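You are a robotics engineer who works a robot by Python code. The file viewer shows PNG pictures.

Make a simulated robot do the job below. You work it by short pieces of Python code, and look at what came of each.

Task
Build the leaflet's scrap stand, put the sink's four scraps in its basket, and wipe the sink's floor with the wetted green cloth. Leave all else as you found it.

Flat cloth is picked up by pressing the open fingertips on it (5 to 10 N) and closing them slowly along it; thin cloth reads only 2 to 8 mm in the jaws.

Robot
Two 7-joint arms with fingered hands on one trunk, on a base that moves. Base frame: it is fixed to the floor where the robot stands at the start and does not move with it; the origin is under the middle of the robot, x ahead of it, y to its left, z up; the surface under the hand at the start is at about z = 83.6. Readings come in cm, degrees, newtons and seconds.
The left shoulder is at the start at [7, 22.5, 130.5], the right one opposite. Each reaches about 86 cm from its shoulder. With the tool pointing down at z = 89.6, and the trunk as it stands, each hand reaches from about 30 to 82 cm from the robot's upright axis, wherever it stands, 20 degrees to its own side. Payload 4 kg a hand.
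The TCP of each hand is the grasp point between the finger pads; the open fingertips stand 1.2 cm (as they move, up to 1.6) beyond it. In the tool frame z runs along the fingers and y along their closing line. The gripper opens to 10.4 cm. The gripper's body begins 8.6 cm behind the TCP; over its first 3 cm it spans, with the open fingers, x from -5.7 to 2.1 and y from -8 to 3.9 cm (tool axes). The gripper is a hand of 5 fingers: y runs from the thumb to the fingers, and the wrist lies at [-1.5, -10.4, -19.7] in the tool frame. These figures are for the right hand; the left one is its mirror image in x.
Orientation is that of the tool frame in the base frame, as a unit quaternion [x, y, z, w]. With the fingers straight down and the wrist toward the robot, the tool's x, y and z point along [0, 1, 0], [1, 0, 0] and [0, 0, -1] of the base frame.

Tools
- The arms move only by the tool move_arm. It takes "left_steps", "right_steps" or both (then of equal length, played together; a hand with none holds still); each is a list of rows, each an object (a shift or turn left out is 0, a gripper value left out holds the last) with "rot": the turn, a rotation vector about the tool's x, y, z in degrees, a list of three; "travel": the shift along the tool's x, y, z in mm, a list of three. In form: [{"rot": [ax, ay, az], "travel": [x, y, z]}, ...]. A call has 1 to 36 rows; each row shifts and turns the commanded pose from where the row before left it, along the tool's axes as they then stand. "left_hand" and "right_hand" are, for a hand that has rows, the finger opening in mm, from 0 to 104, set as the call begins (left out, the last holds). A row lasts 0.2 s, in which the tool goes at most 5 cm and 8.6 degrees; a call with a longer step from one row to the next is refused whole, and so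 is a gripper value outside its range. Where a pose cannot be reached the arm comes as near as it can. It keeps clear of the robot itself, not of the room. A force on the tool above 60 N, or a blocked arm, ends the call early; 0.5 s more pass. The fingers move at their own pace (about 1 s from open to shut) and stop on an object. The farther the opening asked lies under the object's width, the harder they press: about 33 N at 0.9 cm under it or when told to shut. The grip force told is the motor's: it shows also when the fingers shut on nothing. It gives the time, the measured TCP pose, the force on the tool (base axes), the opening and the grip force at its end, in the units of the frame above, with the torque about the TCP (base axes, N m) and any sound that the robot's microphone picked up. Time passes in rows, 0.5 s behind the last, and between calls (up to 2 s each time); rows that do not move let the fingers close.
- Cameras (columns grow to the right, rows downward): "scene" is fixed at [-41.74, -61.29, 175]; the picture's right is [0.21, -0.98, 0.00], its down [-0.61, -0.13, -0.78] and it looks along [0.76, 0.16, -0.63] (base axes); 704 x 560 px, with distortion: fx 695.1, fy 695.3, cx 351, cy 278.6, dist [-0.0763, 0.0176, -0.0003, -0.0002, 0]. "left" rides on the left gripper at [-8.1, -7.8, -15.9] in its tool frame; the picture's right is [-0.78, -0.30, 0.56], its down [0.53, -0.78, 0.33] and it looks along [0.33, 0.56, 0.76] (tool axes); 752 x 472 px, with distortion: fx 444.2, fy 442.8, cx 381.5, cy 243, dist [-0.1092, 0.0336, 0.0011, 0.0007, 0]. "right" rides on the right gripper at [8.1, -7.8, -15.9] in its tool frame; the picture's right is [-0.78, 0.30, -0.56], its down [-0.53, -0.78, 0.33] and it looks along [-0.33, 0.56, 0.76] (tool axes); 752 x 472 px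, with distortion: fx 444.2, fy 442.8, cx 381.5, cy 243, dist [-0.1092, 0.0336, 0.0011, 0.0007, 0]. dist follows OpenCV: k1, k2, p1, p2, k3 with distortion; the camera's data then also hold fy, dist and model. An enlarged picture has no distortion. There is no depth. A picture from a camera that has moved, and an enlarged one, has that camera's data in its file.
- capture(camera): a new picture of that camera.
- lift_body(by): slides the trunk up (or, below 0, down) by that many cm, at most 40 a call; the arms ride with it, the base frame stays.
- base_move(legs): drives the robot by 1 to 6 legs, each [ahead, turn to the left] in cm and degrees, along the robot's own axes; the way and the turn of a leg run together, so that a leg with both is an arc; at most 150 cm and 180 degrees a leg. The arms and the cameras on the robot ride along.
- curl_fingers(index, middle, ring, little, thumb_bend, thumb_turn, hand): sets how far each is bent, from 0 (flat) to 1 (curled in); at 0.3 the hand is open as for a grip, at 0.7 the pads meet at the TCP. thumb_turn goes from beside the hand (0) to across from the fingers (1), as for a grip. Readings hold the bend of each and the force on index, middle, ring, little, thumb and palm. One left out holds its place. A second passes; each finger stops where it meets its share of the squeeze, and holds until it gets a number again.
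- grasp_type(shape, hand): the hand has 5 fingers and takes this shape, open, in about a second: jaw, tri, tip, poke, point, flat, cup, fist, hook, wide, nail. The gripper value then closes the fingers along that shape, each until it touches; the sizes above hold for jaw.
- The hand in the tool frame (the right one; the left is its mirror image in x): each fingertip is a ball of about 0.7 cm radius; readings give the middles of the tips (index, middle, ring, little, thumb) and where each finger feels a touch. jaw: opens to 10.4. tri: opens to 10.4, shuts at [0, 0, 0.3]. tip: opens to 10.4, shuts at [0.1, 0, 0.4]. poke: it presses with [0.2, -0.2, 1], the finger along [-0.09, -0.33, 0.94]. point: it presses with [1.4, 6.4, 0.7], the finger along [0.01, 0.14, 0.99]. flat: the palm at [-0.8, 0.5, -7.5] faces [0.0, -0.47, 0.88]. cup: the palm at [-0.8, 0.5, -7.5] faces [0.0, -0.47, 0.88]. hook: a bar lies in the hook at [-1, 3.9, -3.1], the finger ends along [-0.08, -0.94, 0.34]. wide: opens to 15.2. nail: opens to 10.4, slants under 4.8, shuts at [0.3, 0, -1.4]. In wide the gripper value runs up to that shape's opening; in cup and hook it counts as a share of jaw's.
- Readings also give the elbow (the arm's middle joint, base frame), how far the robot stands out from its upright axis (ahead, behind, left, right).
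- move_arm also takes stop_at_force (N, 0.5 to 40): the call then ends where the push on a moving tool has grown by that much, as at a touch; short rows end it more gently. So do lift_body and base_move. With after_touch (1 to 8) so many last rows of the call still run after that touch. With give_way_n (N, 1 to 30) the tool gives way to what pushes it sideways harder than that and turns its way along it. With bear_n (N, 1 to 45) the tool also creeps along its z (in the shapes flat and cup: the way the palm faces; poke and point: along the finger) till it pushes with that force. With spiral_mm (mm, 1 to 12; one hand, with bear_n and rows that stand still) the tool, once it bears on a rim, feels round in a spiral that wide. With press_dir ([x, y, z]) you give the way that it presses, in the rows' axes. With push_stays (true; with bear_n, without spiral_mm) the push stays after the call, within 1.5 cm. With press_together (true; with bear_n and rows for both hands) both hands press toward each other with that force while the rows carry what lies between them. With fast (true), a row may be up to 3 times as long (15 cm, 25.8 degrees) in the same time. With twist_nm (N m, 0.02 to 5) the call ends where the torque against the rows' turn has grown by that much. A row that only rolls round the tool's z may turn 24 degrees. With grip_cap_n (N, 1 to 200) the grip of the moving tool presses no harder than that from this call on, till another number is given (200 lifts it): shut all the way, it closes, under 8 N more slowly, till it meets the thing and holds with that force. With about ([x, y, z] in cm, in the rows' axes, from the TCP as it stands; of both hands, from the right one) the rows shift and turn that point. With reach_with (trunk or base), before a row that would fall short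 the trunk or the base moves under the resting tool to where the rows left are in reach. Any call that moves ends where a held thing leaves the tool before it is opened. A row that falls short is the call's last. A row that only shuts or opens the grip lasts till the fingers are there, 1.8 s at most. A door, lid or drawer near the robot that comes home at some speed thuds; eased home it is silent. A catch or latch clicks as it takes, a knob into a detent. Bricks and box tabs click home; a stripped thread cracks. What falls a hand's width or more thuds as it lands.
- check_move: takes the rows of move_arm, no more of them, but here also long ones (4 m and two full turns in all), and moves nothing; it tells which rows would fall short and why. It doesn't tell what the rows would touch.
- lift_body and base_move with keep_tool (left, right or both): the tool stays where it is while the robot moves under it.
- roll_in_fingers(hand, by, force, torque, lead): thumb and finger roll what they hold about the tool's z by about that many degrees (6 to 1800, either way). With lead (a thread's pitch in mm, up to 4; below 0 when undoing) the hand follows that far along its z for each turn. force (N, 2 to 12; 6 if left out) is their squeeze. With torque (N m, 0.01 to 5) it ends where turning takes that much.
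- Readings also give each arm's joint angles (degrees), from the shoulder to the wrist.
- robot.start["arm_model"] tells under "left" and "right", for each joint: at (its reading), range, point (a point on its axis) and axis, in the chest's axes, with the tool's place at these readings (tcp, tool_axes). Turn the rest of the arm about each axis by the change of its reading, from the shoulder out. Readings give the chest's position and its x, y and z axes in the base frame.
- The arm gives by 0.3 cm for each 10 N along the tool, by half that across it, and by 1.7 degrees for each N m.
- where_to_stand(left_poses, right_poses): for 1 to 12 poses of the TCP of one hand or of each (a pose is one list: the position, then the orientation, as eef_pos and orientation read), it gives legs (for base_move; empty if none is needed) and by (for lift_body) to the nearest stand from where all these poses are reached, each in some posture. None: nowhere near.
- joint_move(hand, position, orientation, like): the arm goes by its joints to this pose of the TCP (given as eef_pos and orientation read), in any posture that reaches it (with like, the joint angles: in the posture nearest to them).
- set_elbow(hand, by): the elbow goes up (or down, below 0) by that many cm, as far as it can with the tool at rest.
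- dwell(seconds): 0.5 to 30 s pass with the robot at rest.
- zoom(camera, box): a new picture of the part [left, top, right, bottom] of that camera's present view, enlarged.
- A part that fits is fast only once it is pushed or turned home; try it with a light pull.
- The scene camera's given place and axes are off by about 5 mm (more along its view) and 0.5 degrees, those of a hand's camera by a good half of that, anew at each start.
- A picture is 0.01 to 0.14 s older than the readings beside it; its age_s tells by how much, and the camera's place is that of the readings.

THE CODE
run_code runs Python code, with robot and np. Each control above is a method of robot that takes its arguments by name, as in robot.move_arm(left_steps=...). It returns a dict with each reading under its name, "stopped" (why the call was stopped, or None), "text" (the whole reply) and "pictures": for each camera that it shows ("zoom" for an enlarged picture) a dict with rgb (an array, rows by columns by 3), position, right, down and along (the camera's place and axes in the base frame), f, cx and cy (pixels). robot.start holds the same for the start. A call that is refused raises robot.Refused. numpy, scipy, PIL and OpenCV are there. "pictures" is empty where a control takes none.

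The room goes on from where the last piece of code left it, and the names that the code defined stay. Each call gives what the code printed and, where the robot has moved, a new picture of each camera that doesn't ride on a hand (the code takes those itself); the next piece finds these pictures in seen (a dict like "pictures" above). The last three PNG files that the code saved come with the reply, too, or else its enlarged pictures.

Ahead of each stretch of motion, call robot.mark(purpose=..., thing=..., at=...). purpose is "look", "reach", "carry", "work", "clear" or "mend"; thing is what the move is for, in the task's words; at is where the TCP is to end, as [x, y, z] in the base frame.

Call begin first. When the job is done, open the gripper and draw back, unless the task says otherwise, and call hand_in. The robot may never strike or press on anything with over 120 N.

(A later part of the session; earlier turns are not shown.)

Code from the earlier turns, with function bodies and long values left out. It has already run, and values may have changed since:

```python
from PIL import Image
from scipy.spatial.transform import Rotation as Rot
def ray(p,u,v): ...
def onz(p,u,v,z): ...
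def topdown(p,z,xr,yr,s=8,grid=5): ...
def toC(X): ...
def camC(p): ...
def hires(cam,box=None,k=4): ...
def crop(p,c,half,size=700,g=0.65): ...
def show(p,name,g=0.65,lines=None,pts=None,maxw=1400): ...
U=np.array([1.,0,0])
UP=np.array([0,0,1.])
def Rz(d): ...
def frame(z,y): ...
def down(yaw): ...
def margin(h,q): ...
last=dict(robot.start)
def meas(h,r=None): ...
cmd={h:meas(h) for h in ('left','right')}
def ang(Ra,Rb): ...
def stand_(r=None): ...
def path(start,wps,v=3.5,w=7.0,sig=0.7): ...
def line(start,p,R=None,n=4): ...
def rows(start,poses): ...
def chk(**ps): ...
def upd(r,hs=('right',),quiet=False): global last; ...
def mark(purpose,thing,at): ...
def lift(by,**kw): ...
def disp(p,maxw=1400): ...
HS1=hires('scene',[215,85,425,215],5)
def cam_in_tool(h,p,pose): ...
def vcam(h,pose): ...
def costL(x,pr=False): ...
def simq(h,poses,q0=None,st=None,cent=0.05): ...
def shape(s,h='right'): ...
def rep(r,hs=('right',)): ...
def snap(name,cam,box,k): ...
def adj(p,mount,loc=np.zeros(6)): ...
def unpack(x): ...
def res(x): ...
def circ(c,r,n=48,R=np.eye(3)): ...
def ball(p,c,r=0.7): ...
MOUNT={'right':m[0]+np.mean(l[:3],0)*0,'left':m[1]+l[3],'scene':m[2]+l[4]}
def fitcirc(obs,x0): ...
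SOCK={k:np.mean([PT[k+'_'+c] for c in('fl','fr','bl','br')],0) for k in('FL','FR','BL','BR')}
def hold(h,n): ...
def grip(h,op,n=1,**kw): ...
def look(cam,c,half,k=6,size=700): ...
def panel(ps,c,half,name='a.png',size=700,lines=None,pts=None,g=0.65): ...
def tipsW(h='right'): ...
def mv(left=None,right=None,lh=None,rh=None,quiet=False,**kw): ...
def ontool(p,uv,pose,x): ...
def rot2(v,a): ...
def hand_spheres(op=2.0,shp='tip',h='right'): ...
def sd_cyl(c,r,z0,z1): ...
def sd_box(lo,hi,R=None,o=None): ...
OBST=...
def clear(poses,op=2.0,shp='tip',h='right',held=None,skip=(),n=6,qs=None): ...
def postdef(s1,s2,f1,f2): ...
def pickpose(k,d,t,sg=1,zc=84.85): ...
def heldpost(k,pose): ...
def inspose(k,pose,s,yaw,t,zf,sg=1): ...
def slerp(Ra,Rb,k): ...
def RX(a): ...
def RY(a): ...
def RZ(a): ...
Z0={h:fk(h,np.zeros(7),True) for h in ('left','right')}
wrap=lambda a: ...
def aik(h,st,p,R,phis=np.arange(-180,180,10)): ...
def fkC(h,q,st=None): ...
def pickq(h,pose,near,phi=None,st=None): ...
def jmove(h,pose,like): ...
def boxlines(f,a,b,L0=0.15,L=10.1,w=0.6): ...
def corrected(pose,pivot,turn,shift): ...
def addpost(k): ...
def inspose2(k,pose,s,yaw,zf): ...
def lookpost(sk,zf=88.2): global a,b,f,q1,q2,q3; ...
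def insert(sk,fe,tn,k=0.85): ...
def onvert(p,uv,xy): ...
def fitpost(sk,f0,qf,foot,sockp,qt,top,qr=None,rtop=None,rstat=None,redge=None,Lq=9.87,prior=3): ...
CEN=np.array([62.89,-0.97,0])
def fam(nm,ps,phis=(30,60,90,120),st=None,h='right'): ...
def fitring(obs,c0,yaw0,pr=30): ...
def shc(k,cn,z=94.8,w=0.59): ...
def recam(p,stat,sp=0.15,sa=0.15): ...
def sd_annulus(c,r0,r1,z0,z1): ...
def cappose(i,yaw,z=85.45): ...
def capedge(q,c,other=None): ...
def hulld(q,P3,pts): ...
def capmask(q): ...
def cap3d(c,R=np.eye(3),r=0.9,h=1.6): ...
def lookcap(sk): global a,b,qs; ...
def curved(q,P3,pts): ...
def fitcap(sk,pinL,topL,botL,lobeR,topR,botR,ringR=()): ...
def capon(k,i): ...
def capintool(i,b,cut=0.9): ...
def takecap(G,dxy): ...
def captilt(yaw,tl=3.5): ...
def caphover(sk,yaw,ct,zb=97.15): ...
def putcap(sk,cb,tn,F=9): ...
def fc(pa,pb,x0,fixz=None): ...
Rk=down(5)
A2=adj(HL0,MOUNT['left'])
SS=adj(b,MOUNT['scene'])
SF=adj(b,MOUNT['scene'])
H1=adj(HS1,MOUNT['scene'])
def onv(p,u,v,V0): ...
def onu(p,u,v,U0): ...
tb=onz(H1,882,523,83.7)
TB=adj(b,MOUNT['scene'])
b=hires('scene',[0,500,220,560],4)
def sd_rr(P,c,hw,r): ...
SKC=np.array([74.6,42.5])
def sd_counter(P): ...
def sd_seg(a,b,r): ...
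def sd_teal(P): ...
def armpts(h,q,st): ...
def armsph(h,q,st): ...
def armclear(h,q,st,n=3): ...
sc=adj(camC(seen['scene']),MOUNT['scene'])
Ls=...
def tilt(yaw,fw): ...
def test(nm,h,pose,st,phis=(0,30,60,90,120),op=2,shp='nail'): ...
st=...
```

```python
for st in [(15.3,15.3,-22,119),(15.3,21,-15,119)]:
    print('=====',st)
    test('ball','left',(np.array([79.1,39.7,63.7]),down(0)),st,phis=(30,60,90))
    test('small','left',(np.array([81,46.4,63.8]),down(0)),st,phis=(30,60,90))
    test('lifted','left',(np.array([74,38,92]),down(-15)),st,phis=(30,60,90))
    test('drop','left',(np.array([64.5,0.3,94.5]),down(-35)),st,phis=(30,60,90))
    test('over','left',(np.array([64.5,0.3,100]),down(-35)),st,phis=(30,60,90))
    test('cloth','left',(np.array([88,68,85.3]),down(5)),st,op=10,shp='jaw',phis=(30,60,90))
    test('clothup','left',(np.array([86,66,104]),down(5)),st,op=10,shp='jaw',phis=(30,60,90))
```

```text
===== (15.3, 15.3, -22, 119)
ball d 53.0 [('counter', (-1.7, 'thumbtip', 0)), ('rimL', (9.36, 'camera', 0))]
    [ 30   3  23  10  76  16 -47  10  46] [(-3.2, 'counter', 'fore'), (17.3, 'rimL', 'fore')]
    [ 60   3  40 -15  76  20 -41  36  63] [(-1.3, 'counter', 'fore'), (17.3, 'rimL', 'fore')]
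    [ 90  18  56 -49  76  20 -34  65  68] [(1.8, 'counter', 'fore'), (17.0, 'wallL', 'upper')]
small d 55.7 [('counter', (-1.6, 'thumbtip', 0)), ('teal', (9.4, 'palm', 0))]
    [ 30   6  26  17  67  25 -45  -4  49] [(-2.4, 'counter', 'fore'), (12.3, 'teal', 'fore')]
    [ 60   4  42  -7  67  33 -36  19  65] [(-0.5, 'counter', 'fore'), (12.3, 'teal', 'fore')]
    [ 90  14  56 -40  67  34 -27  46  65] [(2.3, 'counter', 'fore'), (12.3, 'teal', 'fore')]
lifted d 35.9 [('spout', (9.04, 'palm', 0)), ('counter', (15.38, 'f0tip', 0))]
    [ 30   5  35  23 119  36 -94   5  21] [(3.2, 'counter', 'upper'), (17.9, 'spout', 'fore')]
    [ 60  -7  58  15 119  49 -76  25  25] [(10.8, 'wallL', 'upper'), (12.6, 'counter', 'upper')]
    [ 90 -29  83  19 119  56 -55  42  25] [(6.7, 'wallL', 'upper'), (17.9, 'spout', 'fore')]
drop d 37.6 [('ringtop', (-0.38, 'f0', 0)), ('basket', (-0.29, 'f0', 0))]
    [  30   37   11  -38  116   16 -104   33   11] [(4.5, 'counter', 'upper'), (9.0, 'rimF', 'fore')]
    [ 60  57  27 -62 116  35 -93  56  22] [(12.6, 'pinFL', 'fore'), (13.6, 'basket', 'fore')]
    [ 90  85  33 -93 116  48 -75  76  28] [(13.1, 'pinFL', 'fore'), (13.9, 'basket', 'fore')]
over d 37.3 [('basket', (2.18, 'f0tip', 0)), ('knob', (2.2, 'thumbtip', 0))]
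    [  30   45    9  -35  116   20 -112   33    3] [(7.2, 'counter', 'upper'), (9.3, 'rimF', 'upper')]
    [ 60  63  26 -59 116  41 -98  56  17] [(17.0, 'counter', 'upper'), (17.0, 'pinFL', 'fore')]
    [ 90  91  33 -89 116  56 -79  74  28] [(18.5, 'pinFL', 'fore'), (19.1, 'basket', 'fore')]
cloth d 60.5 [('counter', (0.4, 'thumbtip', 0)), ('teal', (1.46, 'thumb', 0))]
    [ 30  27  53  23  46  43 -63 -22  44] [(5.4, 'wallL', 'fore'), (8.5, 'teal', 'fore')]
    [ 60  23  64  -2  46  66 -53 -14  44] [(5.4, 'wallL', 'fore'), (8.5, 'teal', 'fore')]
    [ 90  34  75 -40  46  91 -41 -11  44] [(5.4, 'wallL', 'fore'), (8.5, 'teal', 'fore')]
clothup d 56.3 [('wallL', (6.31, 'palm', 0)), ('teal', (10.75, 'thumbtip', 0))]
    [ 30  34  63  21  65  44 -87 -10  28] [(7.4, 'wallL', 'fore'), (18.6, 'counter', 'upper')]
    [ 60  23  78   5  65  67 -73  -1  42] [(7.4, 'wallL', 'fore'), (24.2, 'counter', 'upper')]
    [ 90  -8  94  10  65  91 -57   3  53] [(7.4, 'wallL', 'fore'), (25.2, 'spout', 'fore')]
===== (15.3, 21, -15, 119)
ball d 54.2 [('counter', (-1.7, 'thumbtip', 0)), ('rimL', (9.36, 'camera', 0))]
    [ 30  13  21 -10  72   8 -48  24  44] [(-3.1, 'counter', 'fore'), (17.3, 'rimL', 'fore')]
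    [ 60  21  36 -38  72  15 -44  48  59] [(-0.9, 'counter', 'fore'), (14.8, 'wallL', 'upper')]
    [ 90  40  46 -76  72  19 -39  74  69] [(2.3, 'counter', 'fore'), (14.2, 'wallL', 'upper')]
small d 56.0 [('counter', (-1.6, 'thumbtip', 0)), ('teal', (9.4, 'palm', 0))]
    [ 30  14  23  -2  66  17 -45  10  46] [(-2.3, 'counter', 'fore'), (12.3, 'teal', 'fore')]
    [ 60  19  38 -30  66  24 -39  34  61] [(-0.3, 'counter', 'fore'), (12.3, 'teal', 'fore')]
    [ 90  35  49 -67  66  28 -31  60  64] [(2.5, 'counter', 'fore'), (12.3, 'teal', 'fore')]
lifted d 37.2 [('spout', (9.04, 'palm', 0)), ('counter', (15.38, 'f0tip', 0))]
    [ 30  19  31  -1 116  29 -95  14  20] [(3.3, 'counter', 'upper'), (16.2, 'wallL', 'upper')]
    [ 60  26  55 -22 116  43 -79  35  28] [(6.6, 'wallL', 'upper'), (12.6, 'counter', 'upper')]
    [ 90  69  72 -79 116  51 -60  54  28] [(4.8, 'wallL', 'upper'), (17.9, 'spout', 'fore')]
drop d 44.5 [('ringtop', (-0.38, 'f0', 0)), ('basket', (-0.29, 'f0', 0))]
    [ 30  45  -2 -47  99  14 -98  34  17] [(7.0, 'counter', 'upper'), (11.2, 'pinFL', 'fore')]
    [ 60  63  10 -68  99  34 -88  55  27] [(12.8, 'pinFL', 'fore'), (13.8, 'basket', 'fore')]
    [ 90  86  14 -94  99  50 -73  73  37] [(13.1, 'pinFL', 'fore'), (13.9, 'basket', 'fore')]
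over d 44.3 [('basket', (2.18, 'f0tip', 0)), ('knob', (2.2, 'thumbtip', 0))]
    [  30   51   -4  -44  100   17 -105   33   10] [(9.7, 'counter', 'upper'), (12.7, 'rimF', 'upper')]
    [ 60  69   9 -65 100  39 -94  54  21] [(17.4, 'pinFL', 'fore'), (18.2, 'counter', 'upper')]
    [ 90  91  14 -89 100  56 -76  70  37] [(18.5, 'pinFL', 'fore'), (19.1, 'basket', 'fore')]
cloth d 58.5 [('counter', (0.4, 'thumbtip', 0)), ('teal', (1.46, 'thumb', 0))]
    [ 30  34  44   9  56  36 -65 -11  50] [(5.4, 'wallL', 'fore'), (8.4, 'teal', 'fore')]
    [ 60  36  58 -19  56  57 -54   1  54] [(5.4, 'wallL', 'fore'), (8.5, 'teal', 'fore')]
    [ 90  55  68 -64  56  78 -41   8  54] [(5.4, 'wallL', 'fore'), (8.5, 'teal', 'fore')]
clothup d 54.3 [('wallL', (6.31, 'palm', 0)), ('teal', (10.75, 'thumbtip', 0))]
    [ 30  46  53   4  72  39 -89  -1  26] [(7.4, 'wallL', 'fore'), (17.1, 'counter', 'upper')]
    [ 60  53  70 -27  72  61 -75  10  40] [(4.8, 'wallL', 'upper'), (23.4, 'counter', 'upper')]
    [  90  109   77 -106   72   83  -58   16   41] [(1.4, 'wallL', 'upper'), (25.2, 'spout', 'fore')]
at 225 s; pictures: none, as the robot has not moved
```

```python
o,d=ray(SF,*(np.array([390,1728])));
for z in (10,20,25,30,35): P=o+d*(z-o[2])/d[2]; print(z,P[:2],np.hypot(*P[:2]),np.degrees(np.arctan2(P[1],P[0]))-45)
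c0=cmd['right']
p=hold('right',2)+path(c0,[(c0[0]+UP*4,Rk),(c0[0]+np.array([0.5,-2,12]),Rk)],v=3.5)
mark('clear','scrap stand: sieve',p[-1][0])
r=mv(right=p,rh=32)
c=CEN*[1,1,0]+UP*91; a=look('left',c,9,k=4); b=look('right',c+UP*3,8,k=4)
Image.fromarray(np.hstack([show(crop(a,c,9.5,900),None,g=0.55),show(crop(b,c+UP*3,8,900),None,g=0.55)])).save('a.png')
```

```text
10 [13.64 31.9 ] 34.69252390044295 21.84531366681989
20 [13.68 25.55] 28.981378515246007 16.828505730241083
25 [13.7  22.37] 26.23614571943664 13.513986670000442
30 [13.72 19.2 ] 23.598955827261623 9.442339746477053
35 [13.74 16.02] 21.110339230352483 4.379728267838928
t=228.1  chest z 128.8
  > right joints allow a turn about the tool's z of: [50.0, -230.0]
  right p [ 63.15  -3.17 109.24] d_cmd [-0.07 -0.17  0.07] rot [ 0.15  0.07 -0.2 ] F [-1.06  1.06  0.3 ] T [ 0.01 -0.01  0.  ] w 3.41 g 0.1
    ff [0.0, 0.0, 0.0, 0.1, 0.0, 0.0] q [72.9, 95.7, -73.5, 126.3, 55.4, -77.6, 75.5] elb [ 43.46 -35.09 129.71]
at 228 s; pictures: scene, a.png
```

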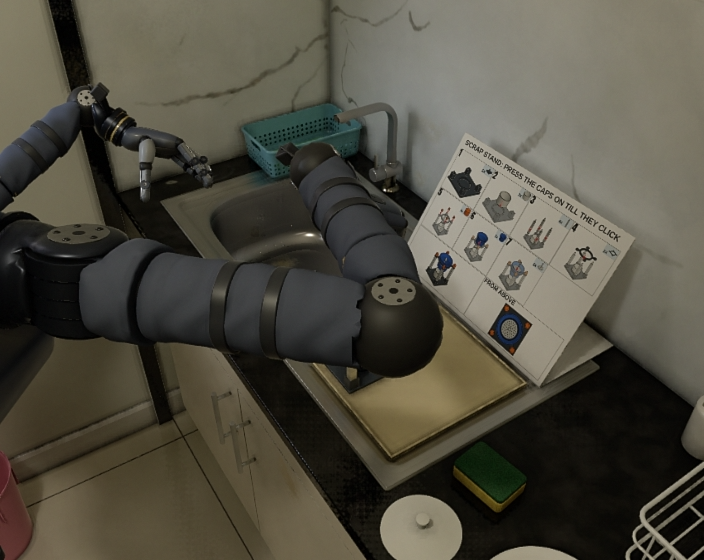

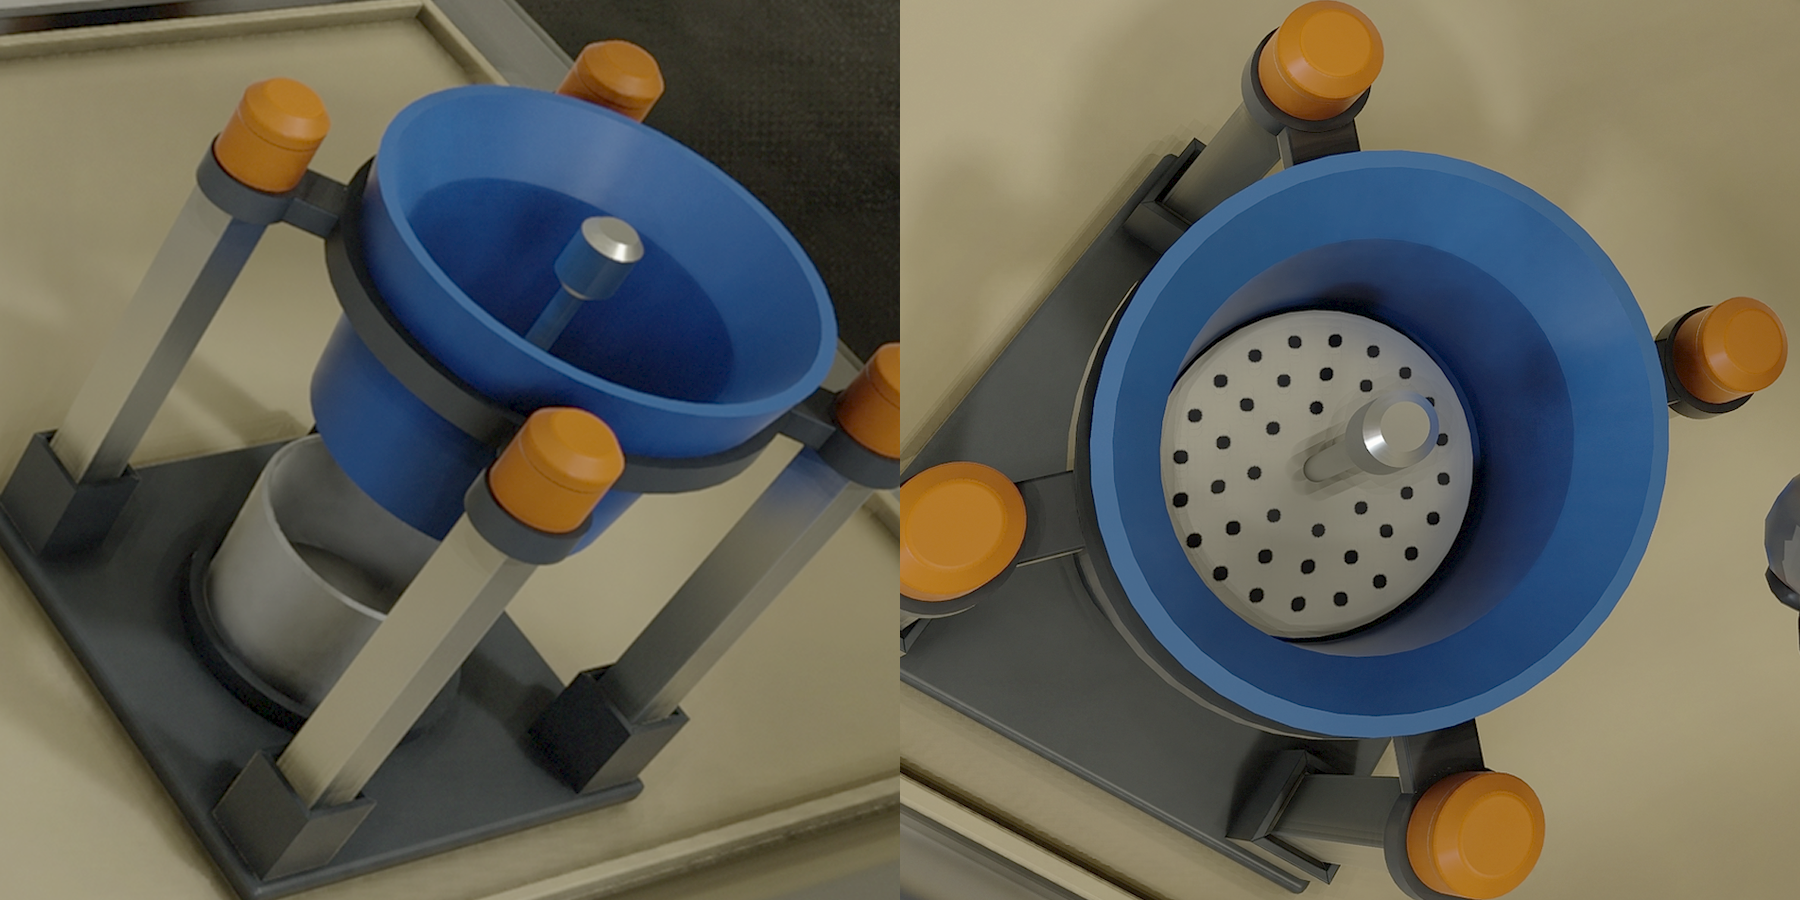

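```python
def allclear(h,q,st,op,shp,n=3):
    p=fkC(h,np.array(q),st); a=[(v[0],k,v[1]) for k,v in clear([p],op,shp,h,n=n)]; return sorted(a+armclear(h,q,st,n))[:n]
s0=stand_(); qL=np.array(last['left_joint angles']); qR=np.array(last['right_joint angles'])
for t in (0,.5,1):
    st=(s0[0]+15.3*t,s0[1]+15.3*t,45,s0[3]); print(st,allclear('left',qL,st,10,'jaw',2),allclear('right',qR,st,3,'tip',2))
PL=fkC('left',qL,st); print(PL[0]); q=qL
for hd in np.linspace(45,-22,7):
    st=(st[0],st[1],hd,st[3]); o=simq('left',[PL],q0=q,st=st,cent=0.02)[0]; q=o[:7]
    print('%.0f'%hd,np.round(o),armpts('left',q,st)[1],allclear('left',q,st,10,'jaw',1),fkC('right',qR,st)[0],allclear('right',qR,st,3,'tip',1))
for z in (122,125):
    st=(15.3,15.3,-22,z)
    test('ball','left',(np.array([79.1,39.7,63.7]),down(0)),st,phis=(30,60,90))
    test('small','left',(np.array([81,46.4,63.8]),down(0)),st,phis=(30,60,90))
```

```text
(np.float64(0.07778174593052023), np.float64(-0.06363961030678927), 45, np.float64(128.8)) [(21.4, 'wallL', 'wrist'), (21.49, 'counter', 'f2tip')] [(11.26, 'basket', 'f0tip'), (11.28, 'knob', 'thumbtip')]
(np.float64(7.72778174593052), np.float64(7.586360389693211), 45, np.float64(128.8)) [(13.75, 'wallL', 'wrist'), (14.0, 'wallL', 'fore')] [(11.08, 'pinBL', 'thumbtip'), (11.62, 'basket', 'thumbtip')]
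(np.float64(15.377781745930521), np.float64(15.236360389693212), 45, np.float64(128.8)) [(7.9, 'wallL', 'wrist'), (8.2, 'wallL', 'fore')] [(15.48, 'leaflet', 'f0'), (15.53, 'pinBL', 'thumbtip')]
[ 61.53  48.94 108.15]
45 [ 56.   2. -33.  60.  82. -82.  -1.   0.] [ 24.3   56.25 111.76] [(7.9, 'wallL', 'wrist')] [ 78.55  12.04 109.32] [(15.48, 'leaflet', 'f0')]
34 [ 49.  18. -28.  76.  85. -80.   7.   0.] [ 24.33  59.24 109.1 ] [(7.9, 'wallL', 'fore')] [ 76.74  -0.14 109.32] [(12.96, 'pinBL', 'thumbtip')]
23 [ 39.  32. -20.  88.  89. -78.  12.   0.] [ 24.28  61.86 108.  ] [(7.1, 'wallL', 'fore')] [ 72.6  -11.73 109.32] [(12.23, 'pinBR', 'thumbtip')]
12 [ 24.  47.  -7.  98.  95. -73.  14.   0.] [ 23.76  64.25 108.72] [(6.3, 'wallL', 'fore')] [ 66.29 -22.3  109.32] [(18.39, 'pinBR', 'thumbtip')]
0 [ -3.  56.  17. 105. 102. -68.  12.   0.] [ 22.98  65.57 110.89] [(5.7, 'wallL', 'fore')] [ 58.06 -31.45 109.32] [(18.89, 'rack', 'f0tip')]
-11 [-25.  48.  46. 108. 103. -74.  11.   0.] [ 23.67  62.61 109.33] [(6.9, 'wallL', 'fore')] [ 48.21 -38.83 109.32] [(20.22, 'lid', 'thumbtip')]
-22 [-35.  36.  67. 109. 103. -83.   8.   0.] [ 25.23  58.28 107.51] [(7.9, 'wallL', 'wrist')] [ 37.12 -44.17 109.32] [(22.95, 'lid', 'thumbtip')]
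ball d 55.0 [('counter', (-1.7, 'thumbtip', 0)), ('rimL', (9.36, 'camera', 0))]
    [ 30   4  22   9  69  16 -41   9  45] [(-2.1, 'counter', 'fore'), (17.3, 'rimL', 'fore')]
    [ 60   6  38 -17  69  19 -36  36  61] [(-0.4, 'counter', 'fore'), (17.3, 'rimL', 'fore')]
    [ 90  19  52 -52  69  18 -30  66  67] [(2.2, 'counter', 'fore'), (17.3, 'rimL', 'fore')]
small d 57.6 [('counter', (-1.6, 'thumbtip', 0)), ('teal', (9.4, 'palm', 0))]
    [ 30   8  25  16  59  27 -39  -7  48] [(-1.1, 'counter', 'fore'), (12.3, 'teal', 'fore')]
    [ 60   7  40 -10  59  34 -31  16  57] [(0.5, 'counter', 'fore'), (12.3, 'teal', 'fore')]
    [ 90  16  52 -43  59  34 -22  44  57] [(2.9, 'counter', 'fore'), (12.3, 'teal', 'fore')]
ball d 57.2 [('counter', (-1.7, 'thumbtip', 0)), ('rimL', (9.36, 'camera', 0))]
    [ 30   6  21   8  61  16 -35   8  44] [(-0.9, 'counter', 'fore'), (17.3, 'rimL', 'fore')]
    [ 60   8  36 -20  61  19 -30  35  59] [(0.5, 'counter', 'fore'), (17.3, 'rimL', 'fore')]
    [ 90  20  48 -54  61  16 -26  67  59] [(2.7, 'counter', 'fore'), (17.3, 'rimL', 'fore')]
small d 59.7 [('counter', (-1.6, 'thumbtip', 0)), ('teal', (9.4, 'palm', 0))]
    [ 30  11  25  14  50  29 -33 -10  48] [(0.2, 'counter', 'fore'), (12.3, 'teal', 'fore')]
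    [ 60  10  37 -13  50  36 -26  12  48] [(1.5, 'counter', 'fore'), (12.3, 'teal', 'fore')]
    [ 90  19  48 -46  50  37 -18  41  48] [(3.6, 'counter', 'fore'), (12.3, 'teal', 'fore')]
at 228 s; pictures: none, as the robot has not moved
```

```python
def bmove(legs,**kw):
    r=robot.base_move(legs=legs,**kw)
    for h in cmd: cmd[h]=meas(h,r)
    upd(r,('left','right')); print('stand',np.round(stand_(),1),r['stands out']); return r
mark('reach','scraps in the sink',PL[0])
r=bmove([[21.4,0]])
```

```text
t=230.1  chest z 128.8
  left p [ 61.29  48.82 107.93] d_cmd [0. 0. 0.] rot [0. 0. 0.] F [-0.14  0.14  0.2 ] T [-0.04  0.02 -0.05] w 10.36 g 0.0
    ff [0.1, 0.0, 0.1, 0.0, 0.0, 0.1] q [55.5, 1.4, -30.9, 60.0, 80.7, -82.7, -0.9] elb [ 23.99  55.59 111.58]
  right p [ 78.27  11.96 109.19] d_cmd [0. 0. 0.] rot [0. 0. 0.] F [-0.07 -0.64  0.3 ] T [-0.    0.01  0.  ] w 3.41 g 0.1
    ff [0.0, 0.0, 0.1, 0.0, 0.0, 0.0] q [72.9, 95.7, -73.6, 126.3, 55.4, -77.5, 75.5] elb [ 58.69 -19.97 129.76]
stand [ 15.2  15.1  45.2 128.8] [67.8, 27.0, 30.8, 62.3]
at 230 s; pictures: scene
```

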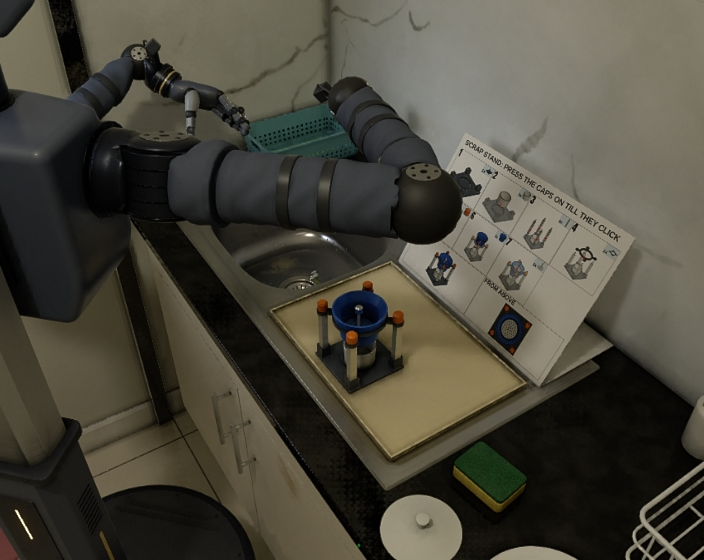

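```python
def full(cam,k=3,box=None):
    p=hires(cam,box,k); q=adj(p,MOUNT[cam]); q['raw']=p; return q
FL1=full('left'); FR1=full('right'); FS1=full('scene',6,[200,200,420,320])
show(FL1,'a.png',maxw=1800); show(FR1,'b.png',maxw=1800); show(FS1,'c.png')
```

```text
at 230 s; pictures: a.png, b.png, c.png
```

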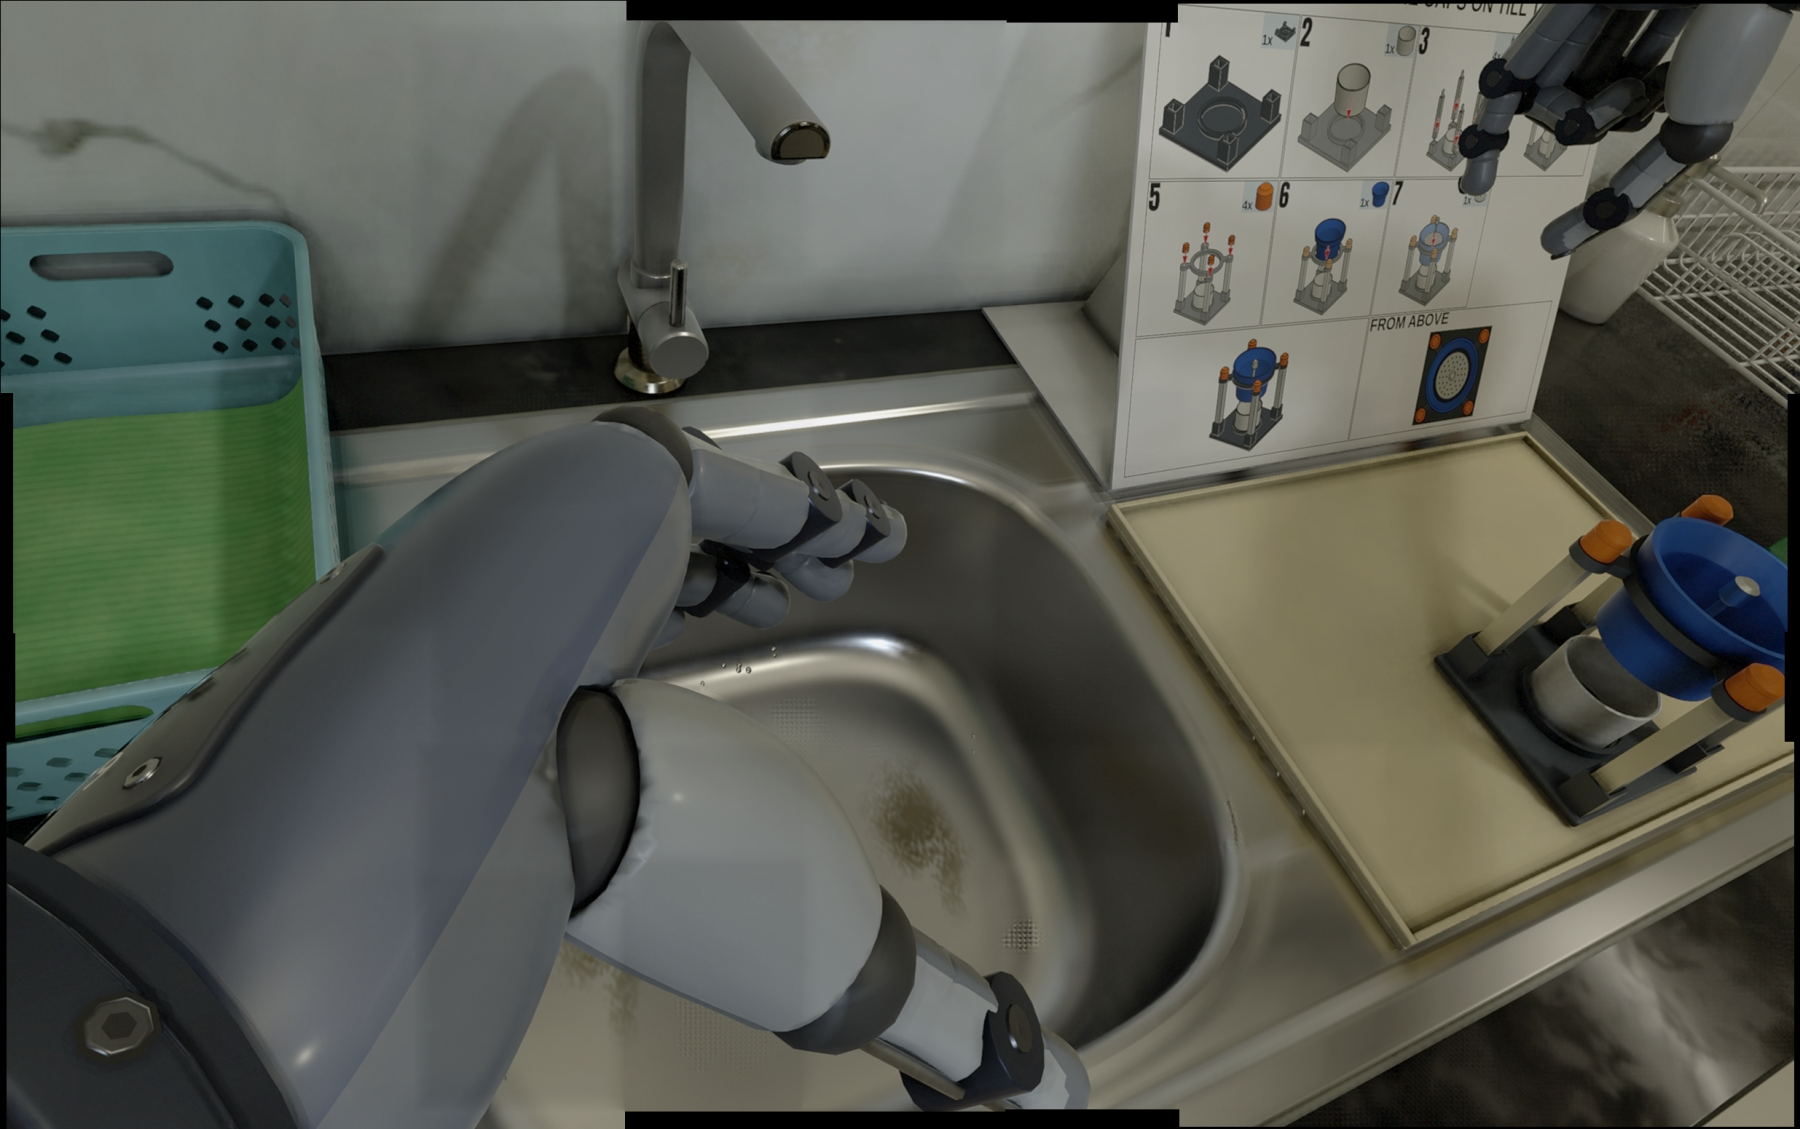

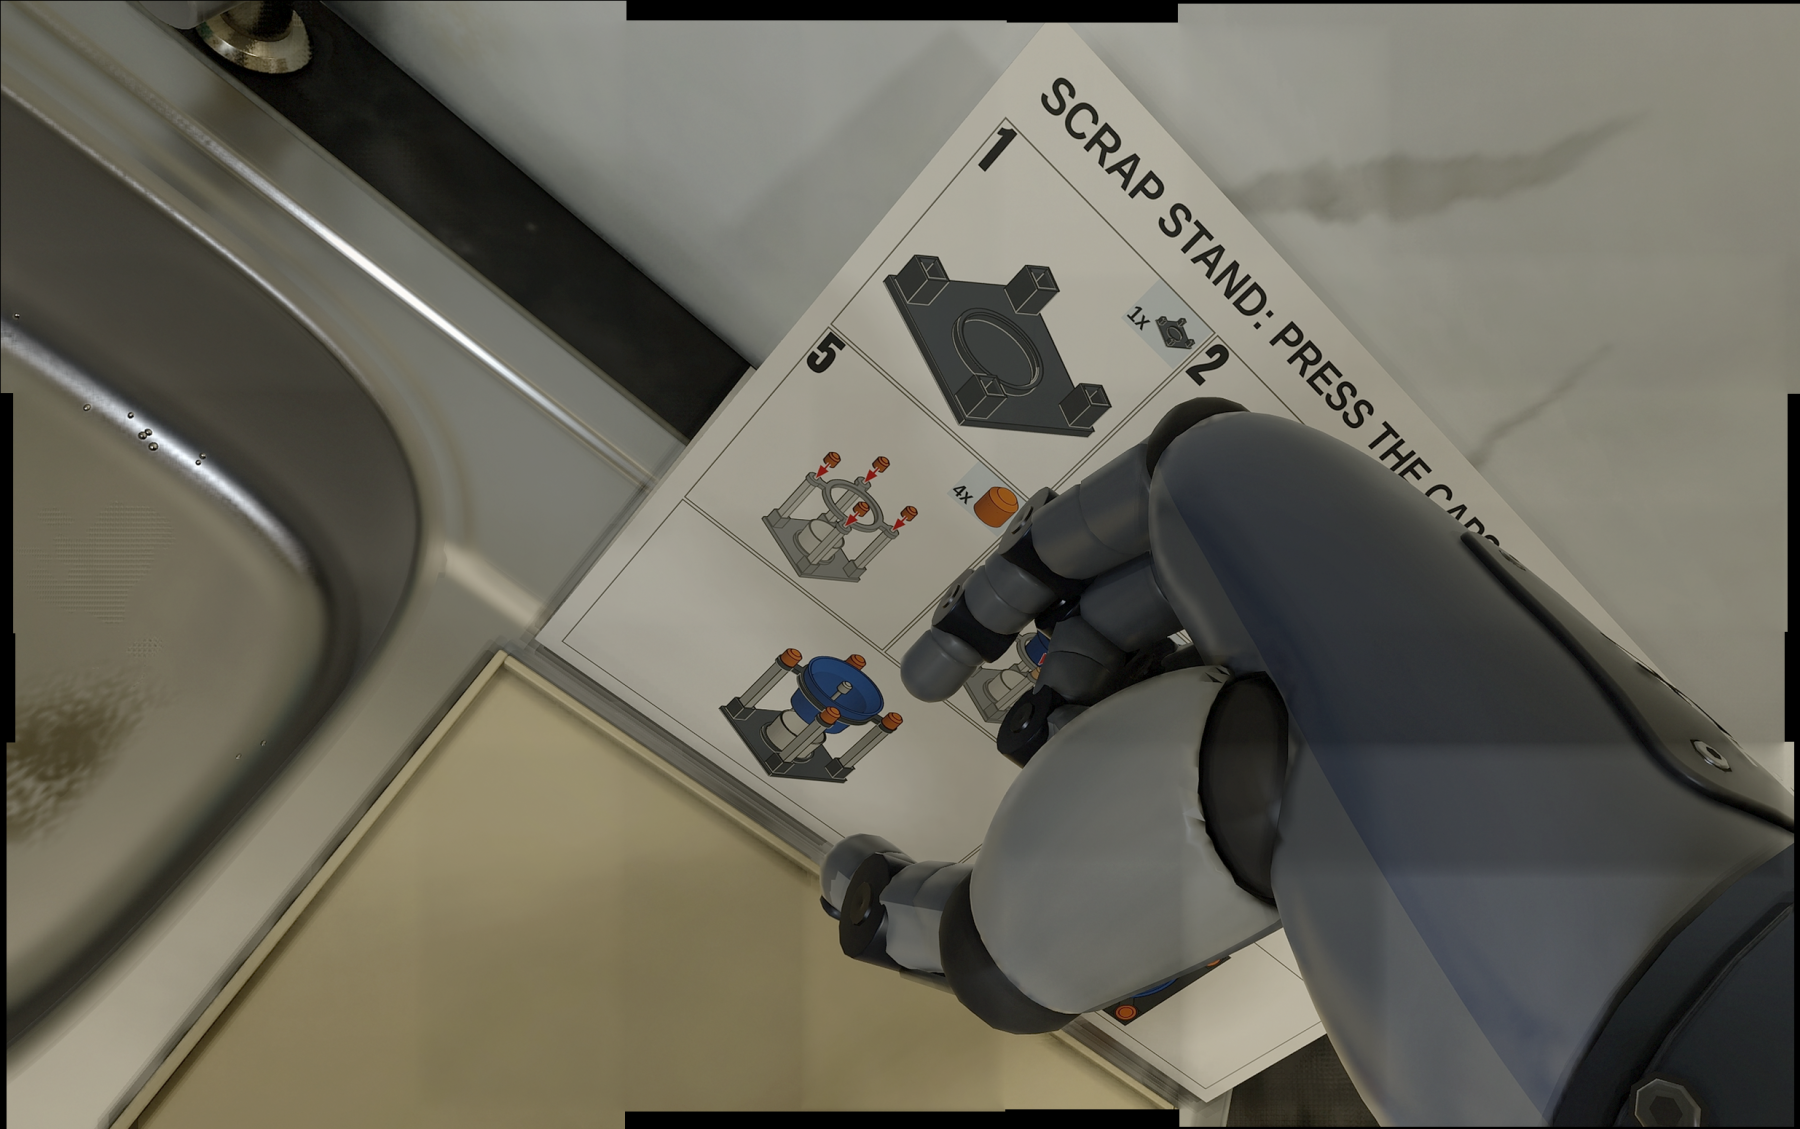

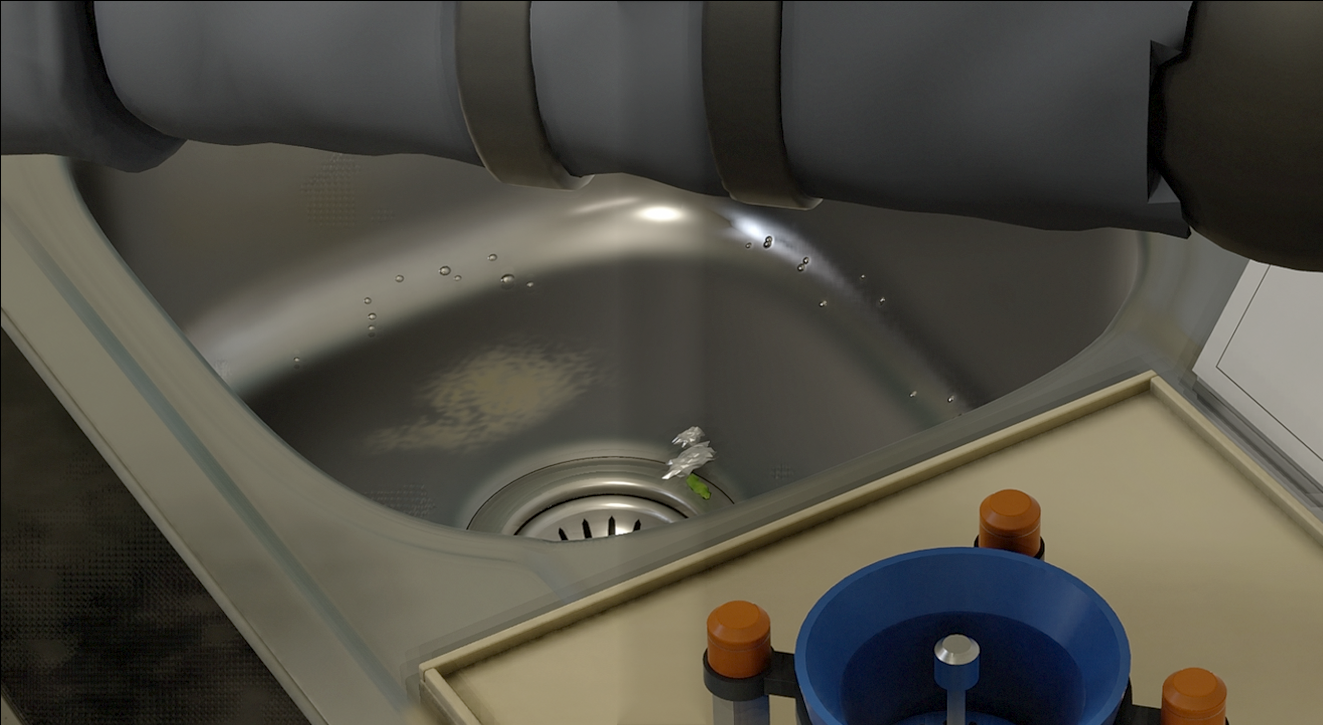

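```python
TAP1=look('left',[97.3,43.6,91.5],6)
r=bmove([[0,-67]],keep_tool='left')
print(armclear('left',last['left_joint angles'],stand_()))
show(crop(TAP1,np.array([97.3,43.6,91.0]),6,900),'a.png',g=0.55)
```

```text
t=240.1  chest z 128.7
  left p [ 60.56  49.58 108.07] d_cmd [0. 0. 0.] rot [0. 0. 0.] F [ 0.28 -1.13 -0.5 ] T [ 0.   -0.03  0.02] w 10.36 g 0.1
    ff [0.0, 0.1, 0.1, 0.0, 0.0, 0.0] q [-28.5, 34.4, 68.2, 109.1, 98.8, -89.0, 8.7] elb [ 25.62  56.36 105.41]
  right p [ 37.91 -44.   109.15] d_cmd [0. 0. 0.] rot [0. 0. 0.] F [ 0.28 -0.57  0.7 ] T [-0.02  0.01 -0.02] w 3.41 g 0.1
    ff [0.0, 0.1, 0.0, 0.1, 0.0, 0.1] q [72.0, 95.7, -72.7, 126.3, 55.6, -77.3, 75.5] elb [  0.78 -38.95 129.78]
stand [ 15.   15.  -21.1 128.7] [46.9, 27.0, 67.2, 62.2]
[(7.7, 'wallL', 'fore'), (21.9, 'counter', 'fore'), (34.2, 'teal', 'fore')]
at 240 s; pictures: scene, a.png
```

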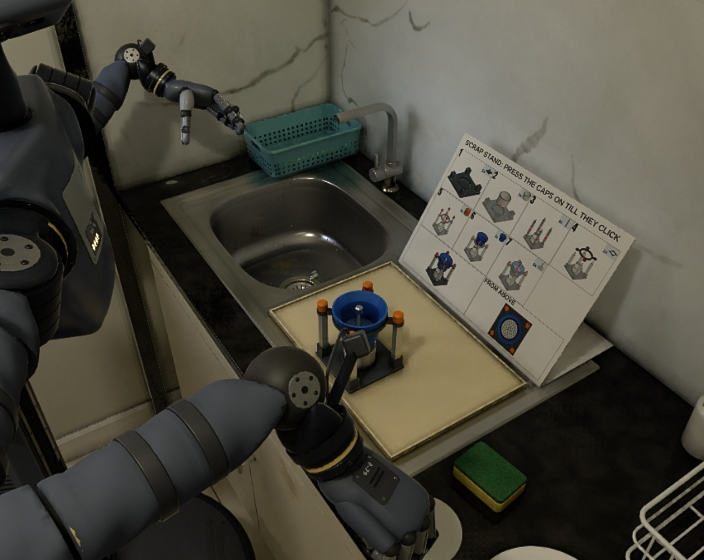

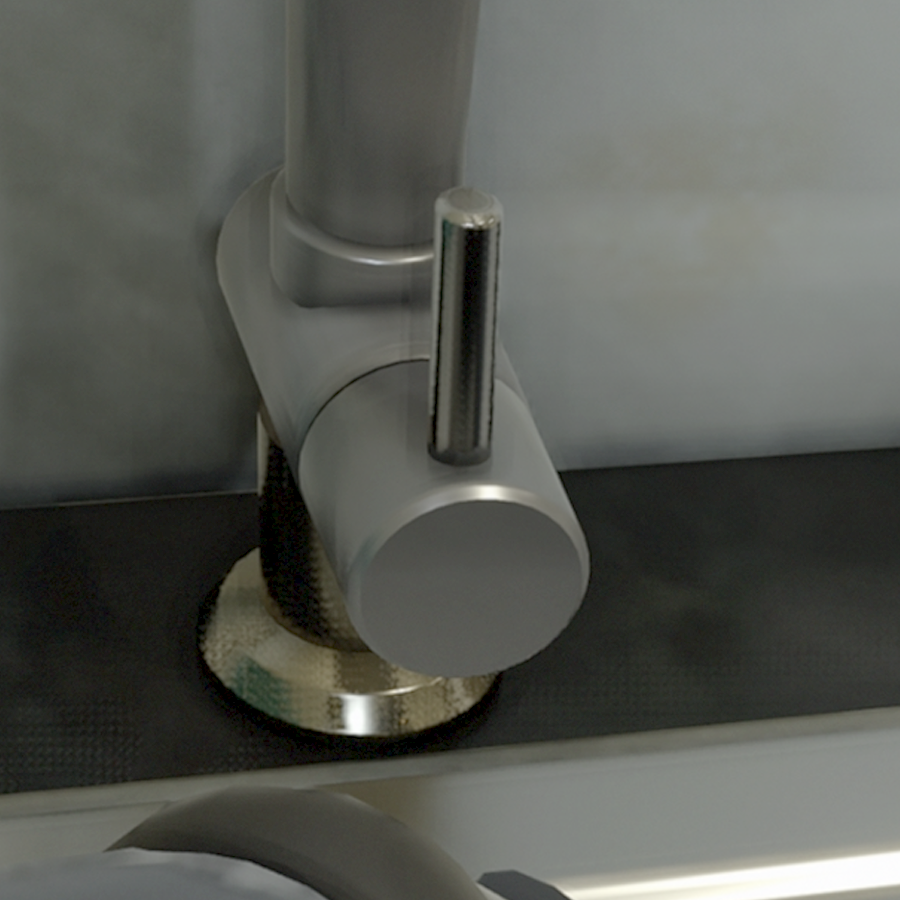

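```python
FL2=full('left'); s=FL2['rgb'].shape[1]/1800
TS=adj(hires('scene',[330,90,420,200],6),MOUNT['scene'])
Lk=[circ(CEN*[1,1,0]+UP*96.92,4.68),circ([101.7,43.7,83.7],2.1),np.array([[97.3,43.7,90.7],[97.3,43.7,94.4]])]+[circ([*SOCK[k][:2],97.15],0.6) for k in SOCK]
ims=[]
for P_ in (FL1,FL2):
    ims.append(np.hstack([show(crop(P_,CEN*[1,1,0]+UP*96,9,500),None,lines=Lk),show(crop(P_,np.array([99,43.6,89.]),8,500),None,lines=Lk)]))
Image.fromarray(np.vstack(ims)).save('a.png')
st=stand_(); q0=np.array(last['left_joint angles'])
for z in (76,82,88):
    Hv=(np.array([78.5,39.8,z]),down(0))
    for ph in (90,105):
        o=aik('left',st,*Hv,phis=[ph]); o=o[o[:,6]<0]
        for x in o:
            qs_=np.linspace(q0,x[1:8],12); w=[allclear('left',q,st,10,'nail',1)[0] for q in qs_]
            print(z,ph,np.round(x),min(w),[tuple(np.round(fkC('left',q,st)[0]).astype(int).tolist()) for q in qs_[2::3]])
```

```text
76 90 [ 90.  18.  58. -49.  81.  23. -37.  64.  63.] (6.81, 'counter', 'f0') [(68, 44, 101), (74, 38, 91), (77, 36, 82), (79, 40, 76)]
76 105 [105.  35.  63. -75.  81.  21. -33.  80.  63.] (5.79, 'counter', 'thumbtip') [(69, 42, 101), (75, 32, 91), (78, 31, 82), (78, 40, 76)]
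82 90 [ 90.  17.  65. -45.  91.  28. -44.  62.  53.] (6.81, 'counter', 'f0') [(67, 44, 103), (74, 37, 95), (77, 36, 88), (79, 40, 82)]
82 105 [105.  41.  70. -77.  91.  27. -39.  77.  53.] (5.67, 'counter', 'f0tip') [(69, 41, 103), (75, 30, 95), (78, 30, 88), (78, 40, 82)]
88 90 [ 90.  18.  71. -40.  99.  34. -49.  60.  45.] (7.41, 'spout', 'palm') [(67, 44, 104), (73, 37, 98), (77, 35, 93), (79, 40, 88)]
88 105 [105.  52.  76. -84.  99.  34. -43.  74.  45.] (7.45, 'wallL', 'wrist') [(69, 39, 105), (75, 28, 100), (78, 28, 93), (78, 40, 88)]
at 240 s; pictures: a.png
```

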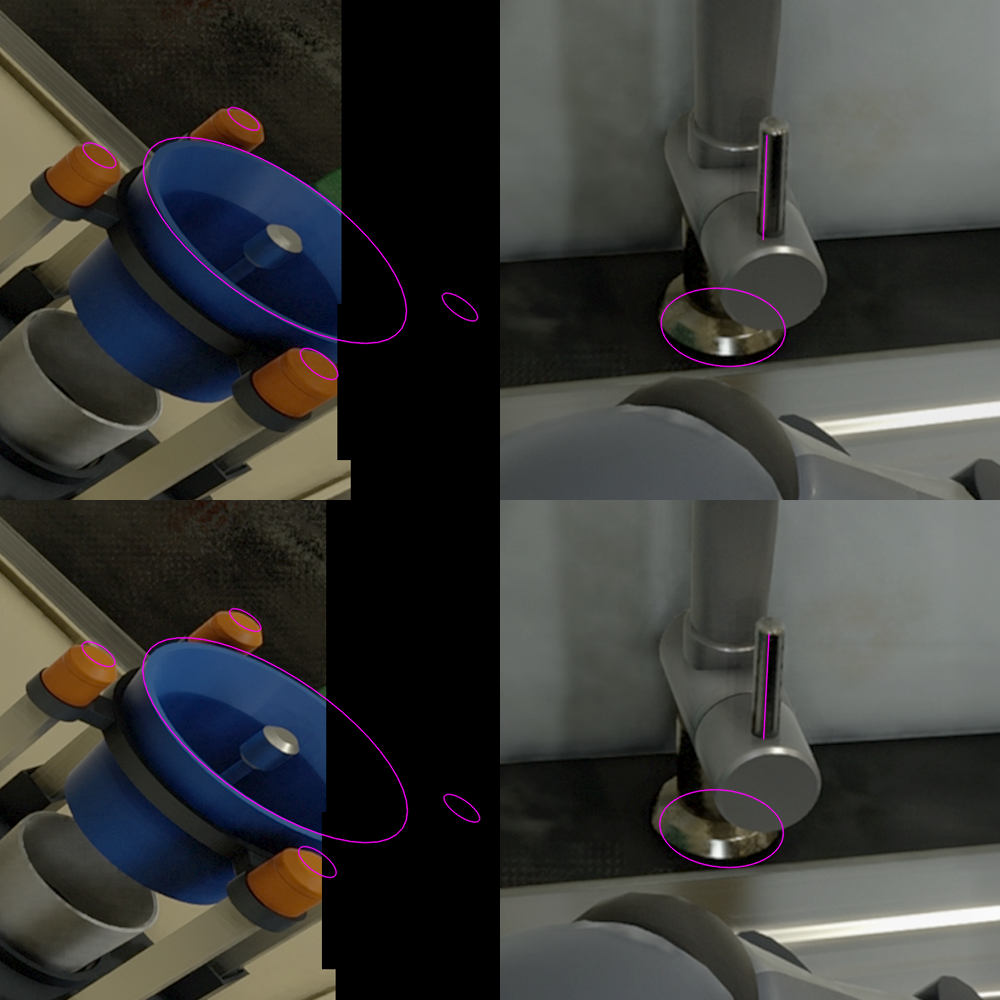

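```python
Hv=(np.array([78.5,39.8,79.0]),down(0))
o=aik('left',st,*Hv,phis=[92]); like=o[o[:,6]<0][0,1:8]; print(like)
mark('reach','scrap 1 (foil ball)',[79.1,39.7,63.7])
shape('nail','left')
r=jmove('left',Hv,like)
print(allclear('left',last['left_joint angles'],stand_(),10,'nail'))
FL3=full('left'); show(FL3,'a.png',maxw=1800)
SC1=look('left',[79.8,43,64.6],6); show(crop(SC1,np.array([79.8,43,64.6]),6,1100),'b.png')
```

```text
[ 19.6   62.46 -50.01  86.46  25.08 -39.89  65.11]
t=241.0  chest z 128.7
  left p [ 60.53  49.58 108.07] d_cmd [-0.03  0.    0.  ] rot [ 0.05 -0.02  0.05] F [-0.21 -0.07  0.2 ] T [0.04 0.   0.  ] w 10.34 g 0.1
    ff [0.0, 0.1, 0.1, 0.1, 0.1, 0.0] q [-28.5, 34.4, 68.2, 109.1, 98.8, -89.0, 8.7] elb [ 25.62  56.36 105.41]
tips [[-0.06, 5.79, 0.34], [0.92, -0.45, -4.5], [2.44, -0.78, -5.02], [3.7, -0.94, -5.6], [0.0, -5.9, 0.26]] bend [0.31, 0.92, 0.92, 0.92, 0.3, 0.97]
t=244.8  chest z 128.7
  left p [78.4  39.83 78.94] d_cmd [-0.1   0.03 -0.06] rot [ 0.04  0.11 -0.33] F [-0.49  0.64 -0.4 ] T [0.   0.   0.01] w 10.39 g 0.0
    ff [0.0, 0.1, 0.0, 0.0, 0.0, 0.1] q [17.6, 61.4, -46.6, 86.4, 25.3, -40.4, 62.6] elb [ 45.71  58.07 112.72]
[(6.78, 'counter', 'f0'), (13.3, 'wallL', 'upper'), (13.42, 'rimL', 'camera')]
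at 245 s; pictures: scene, a.png, b.png
```

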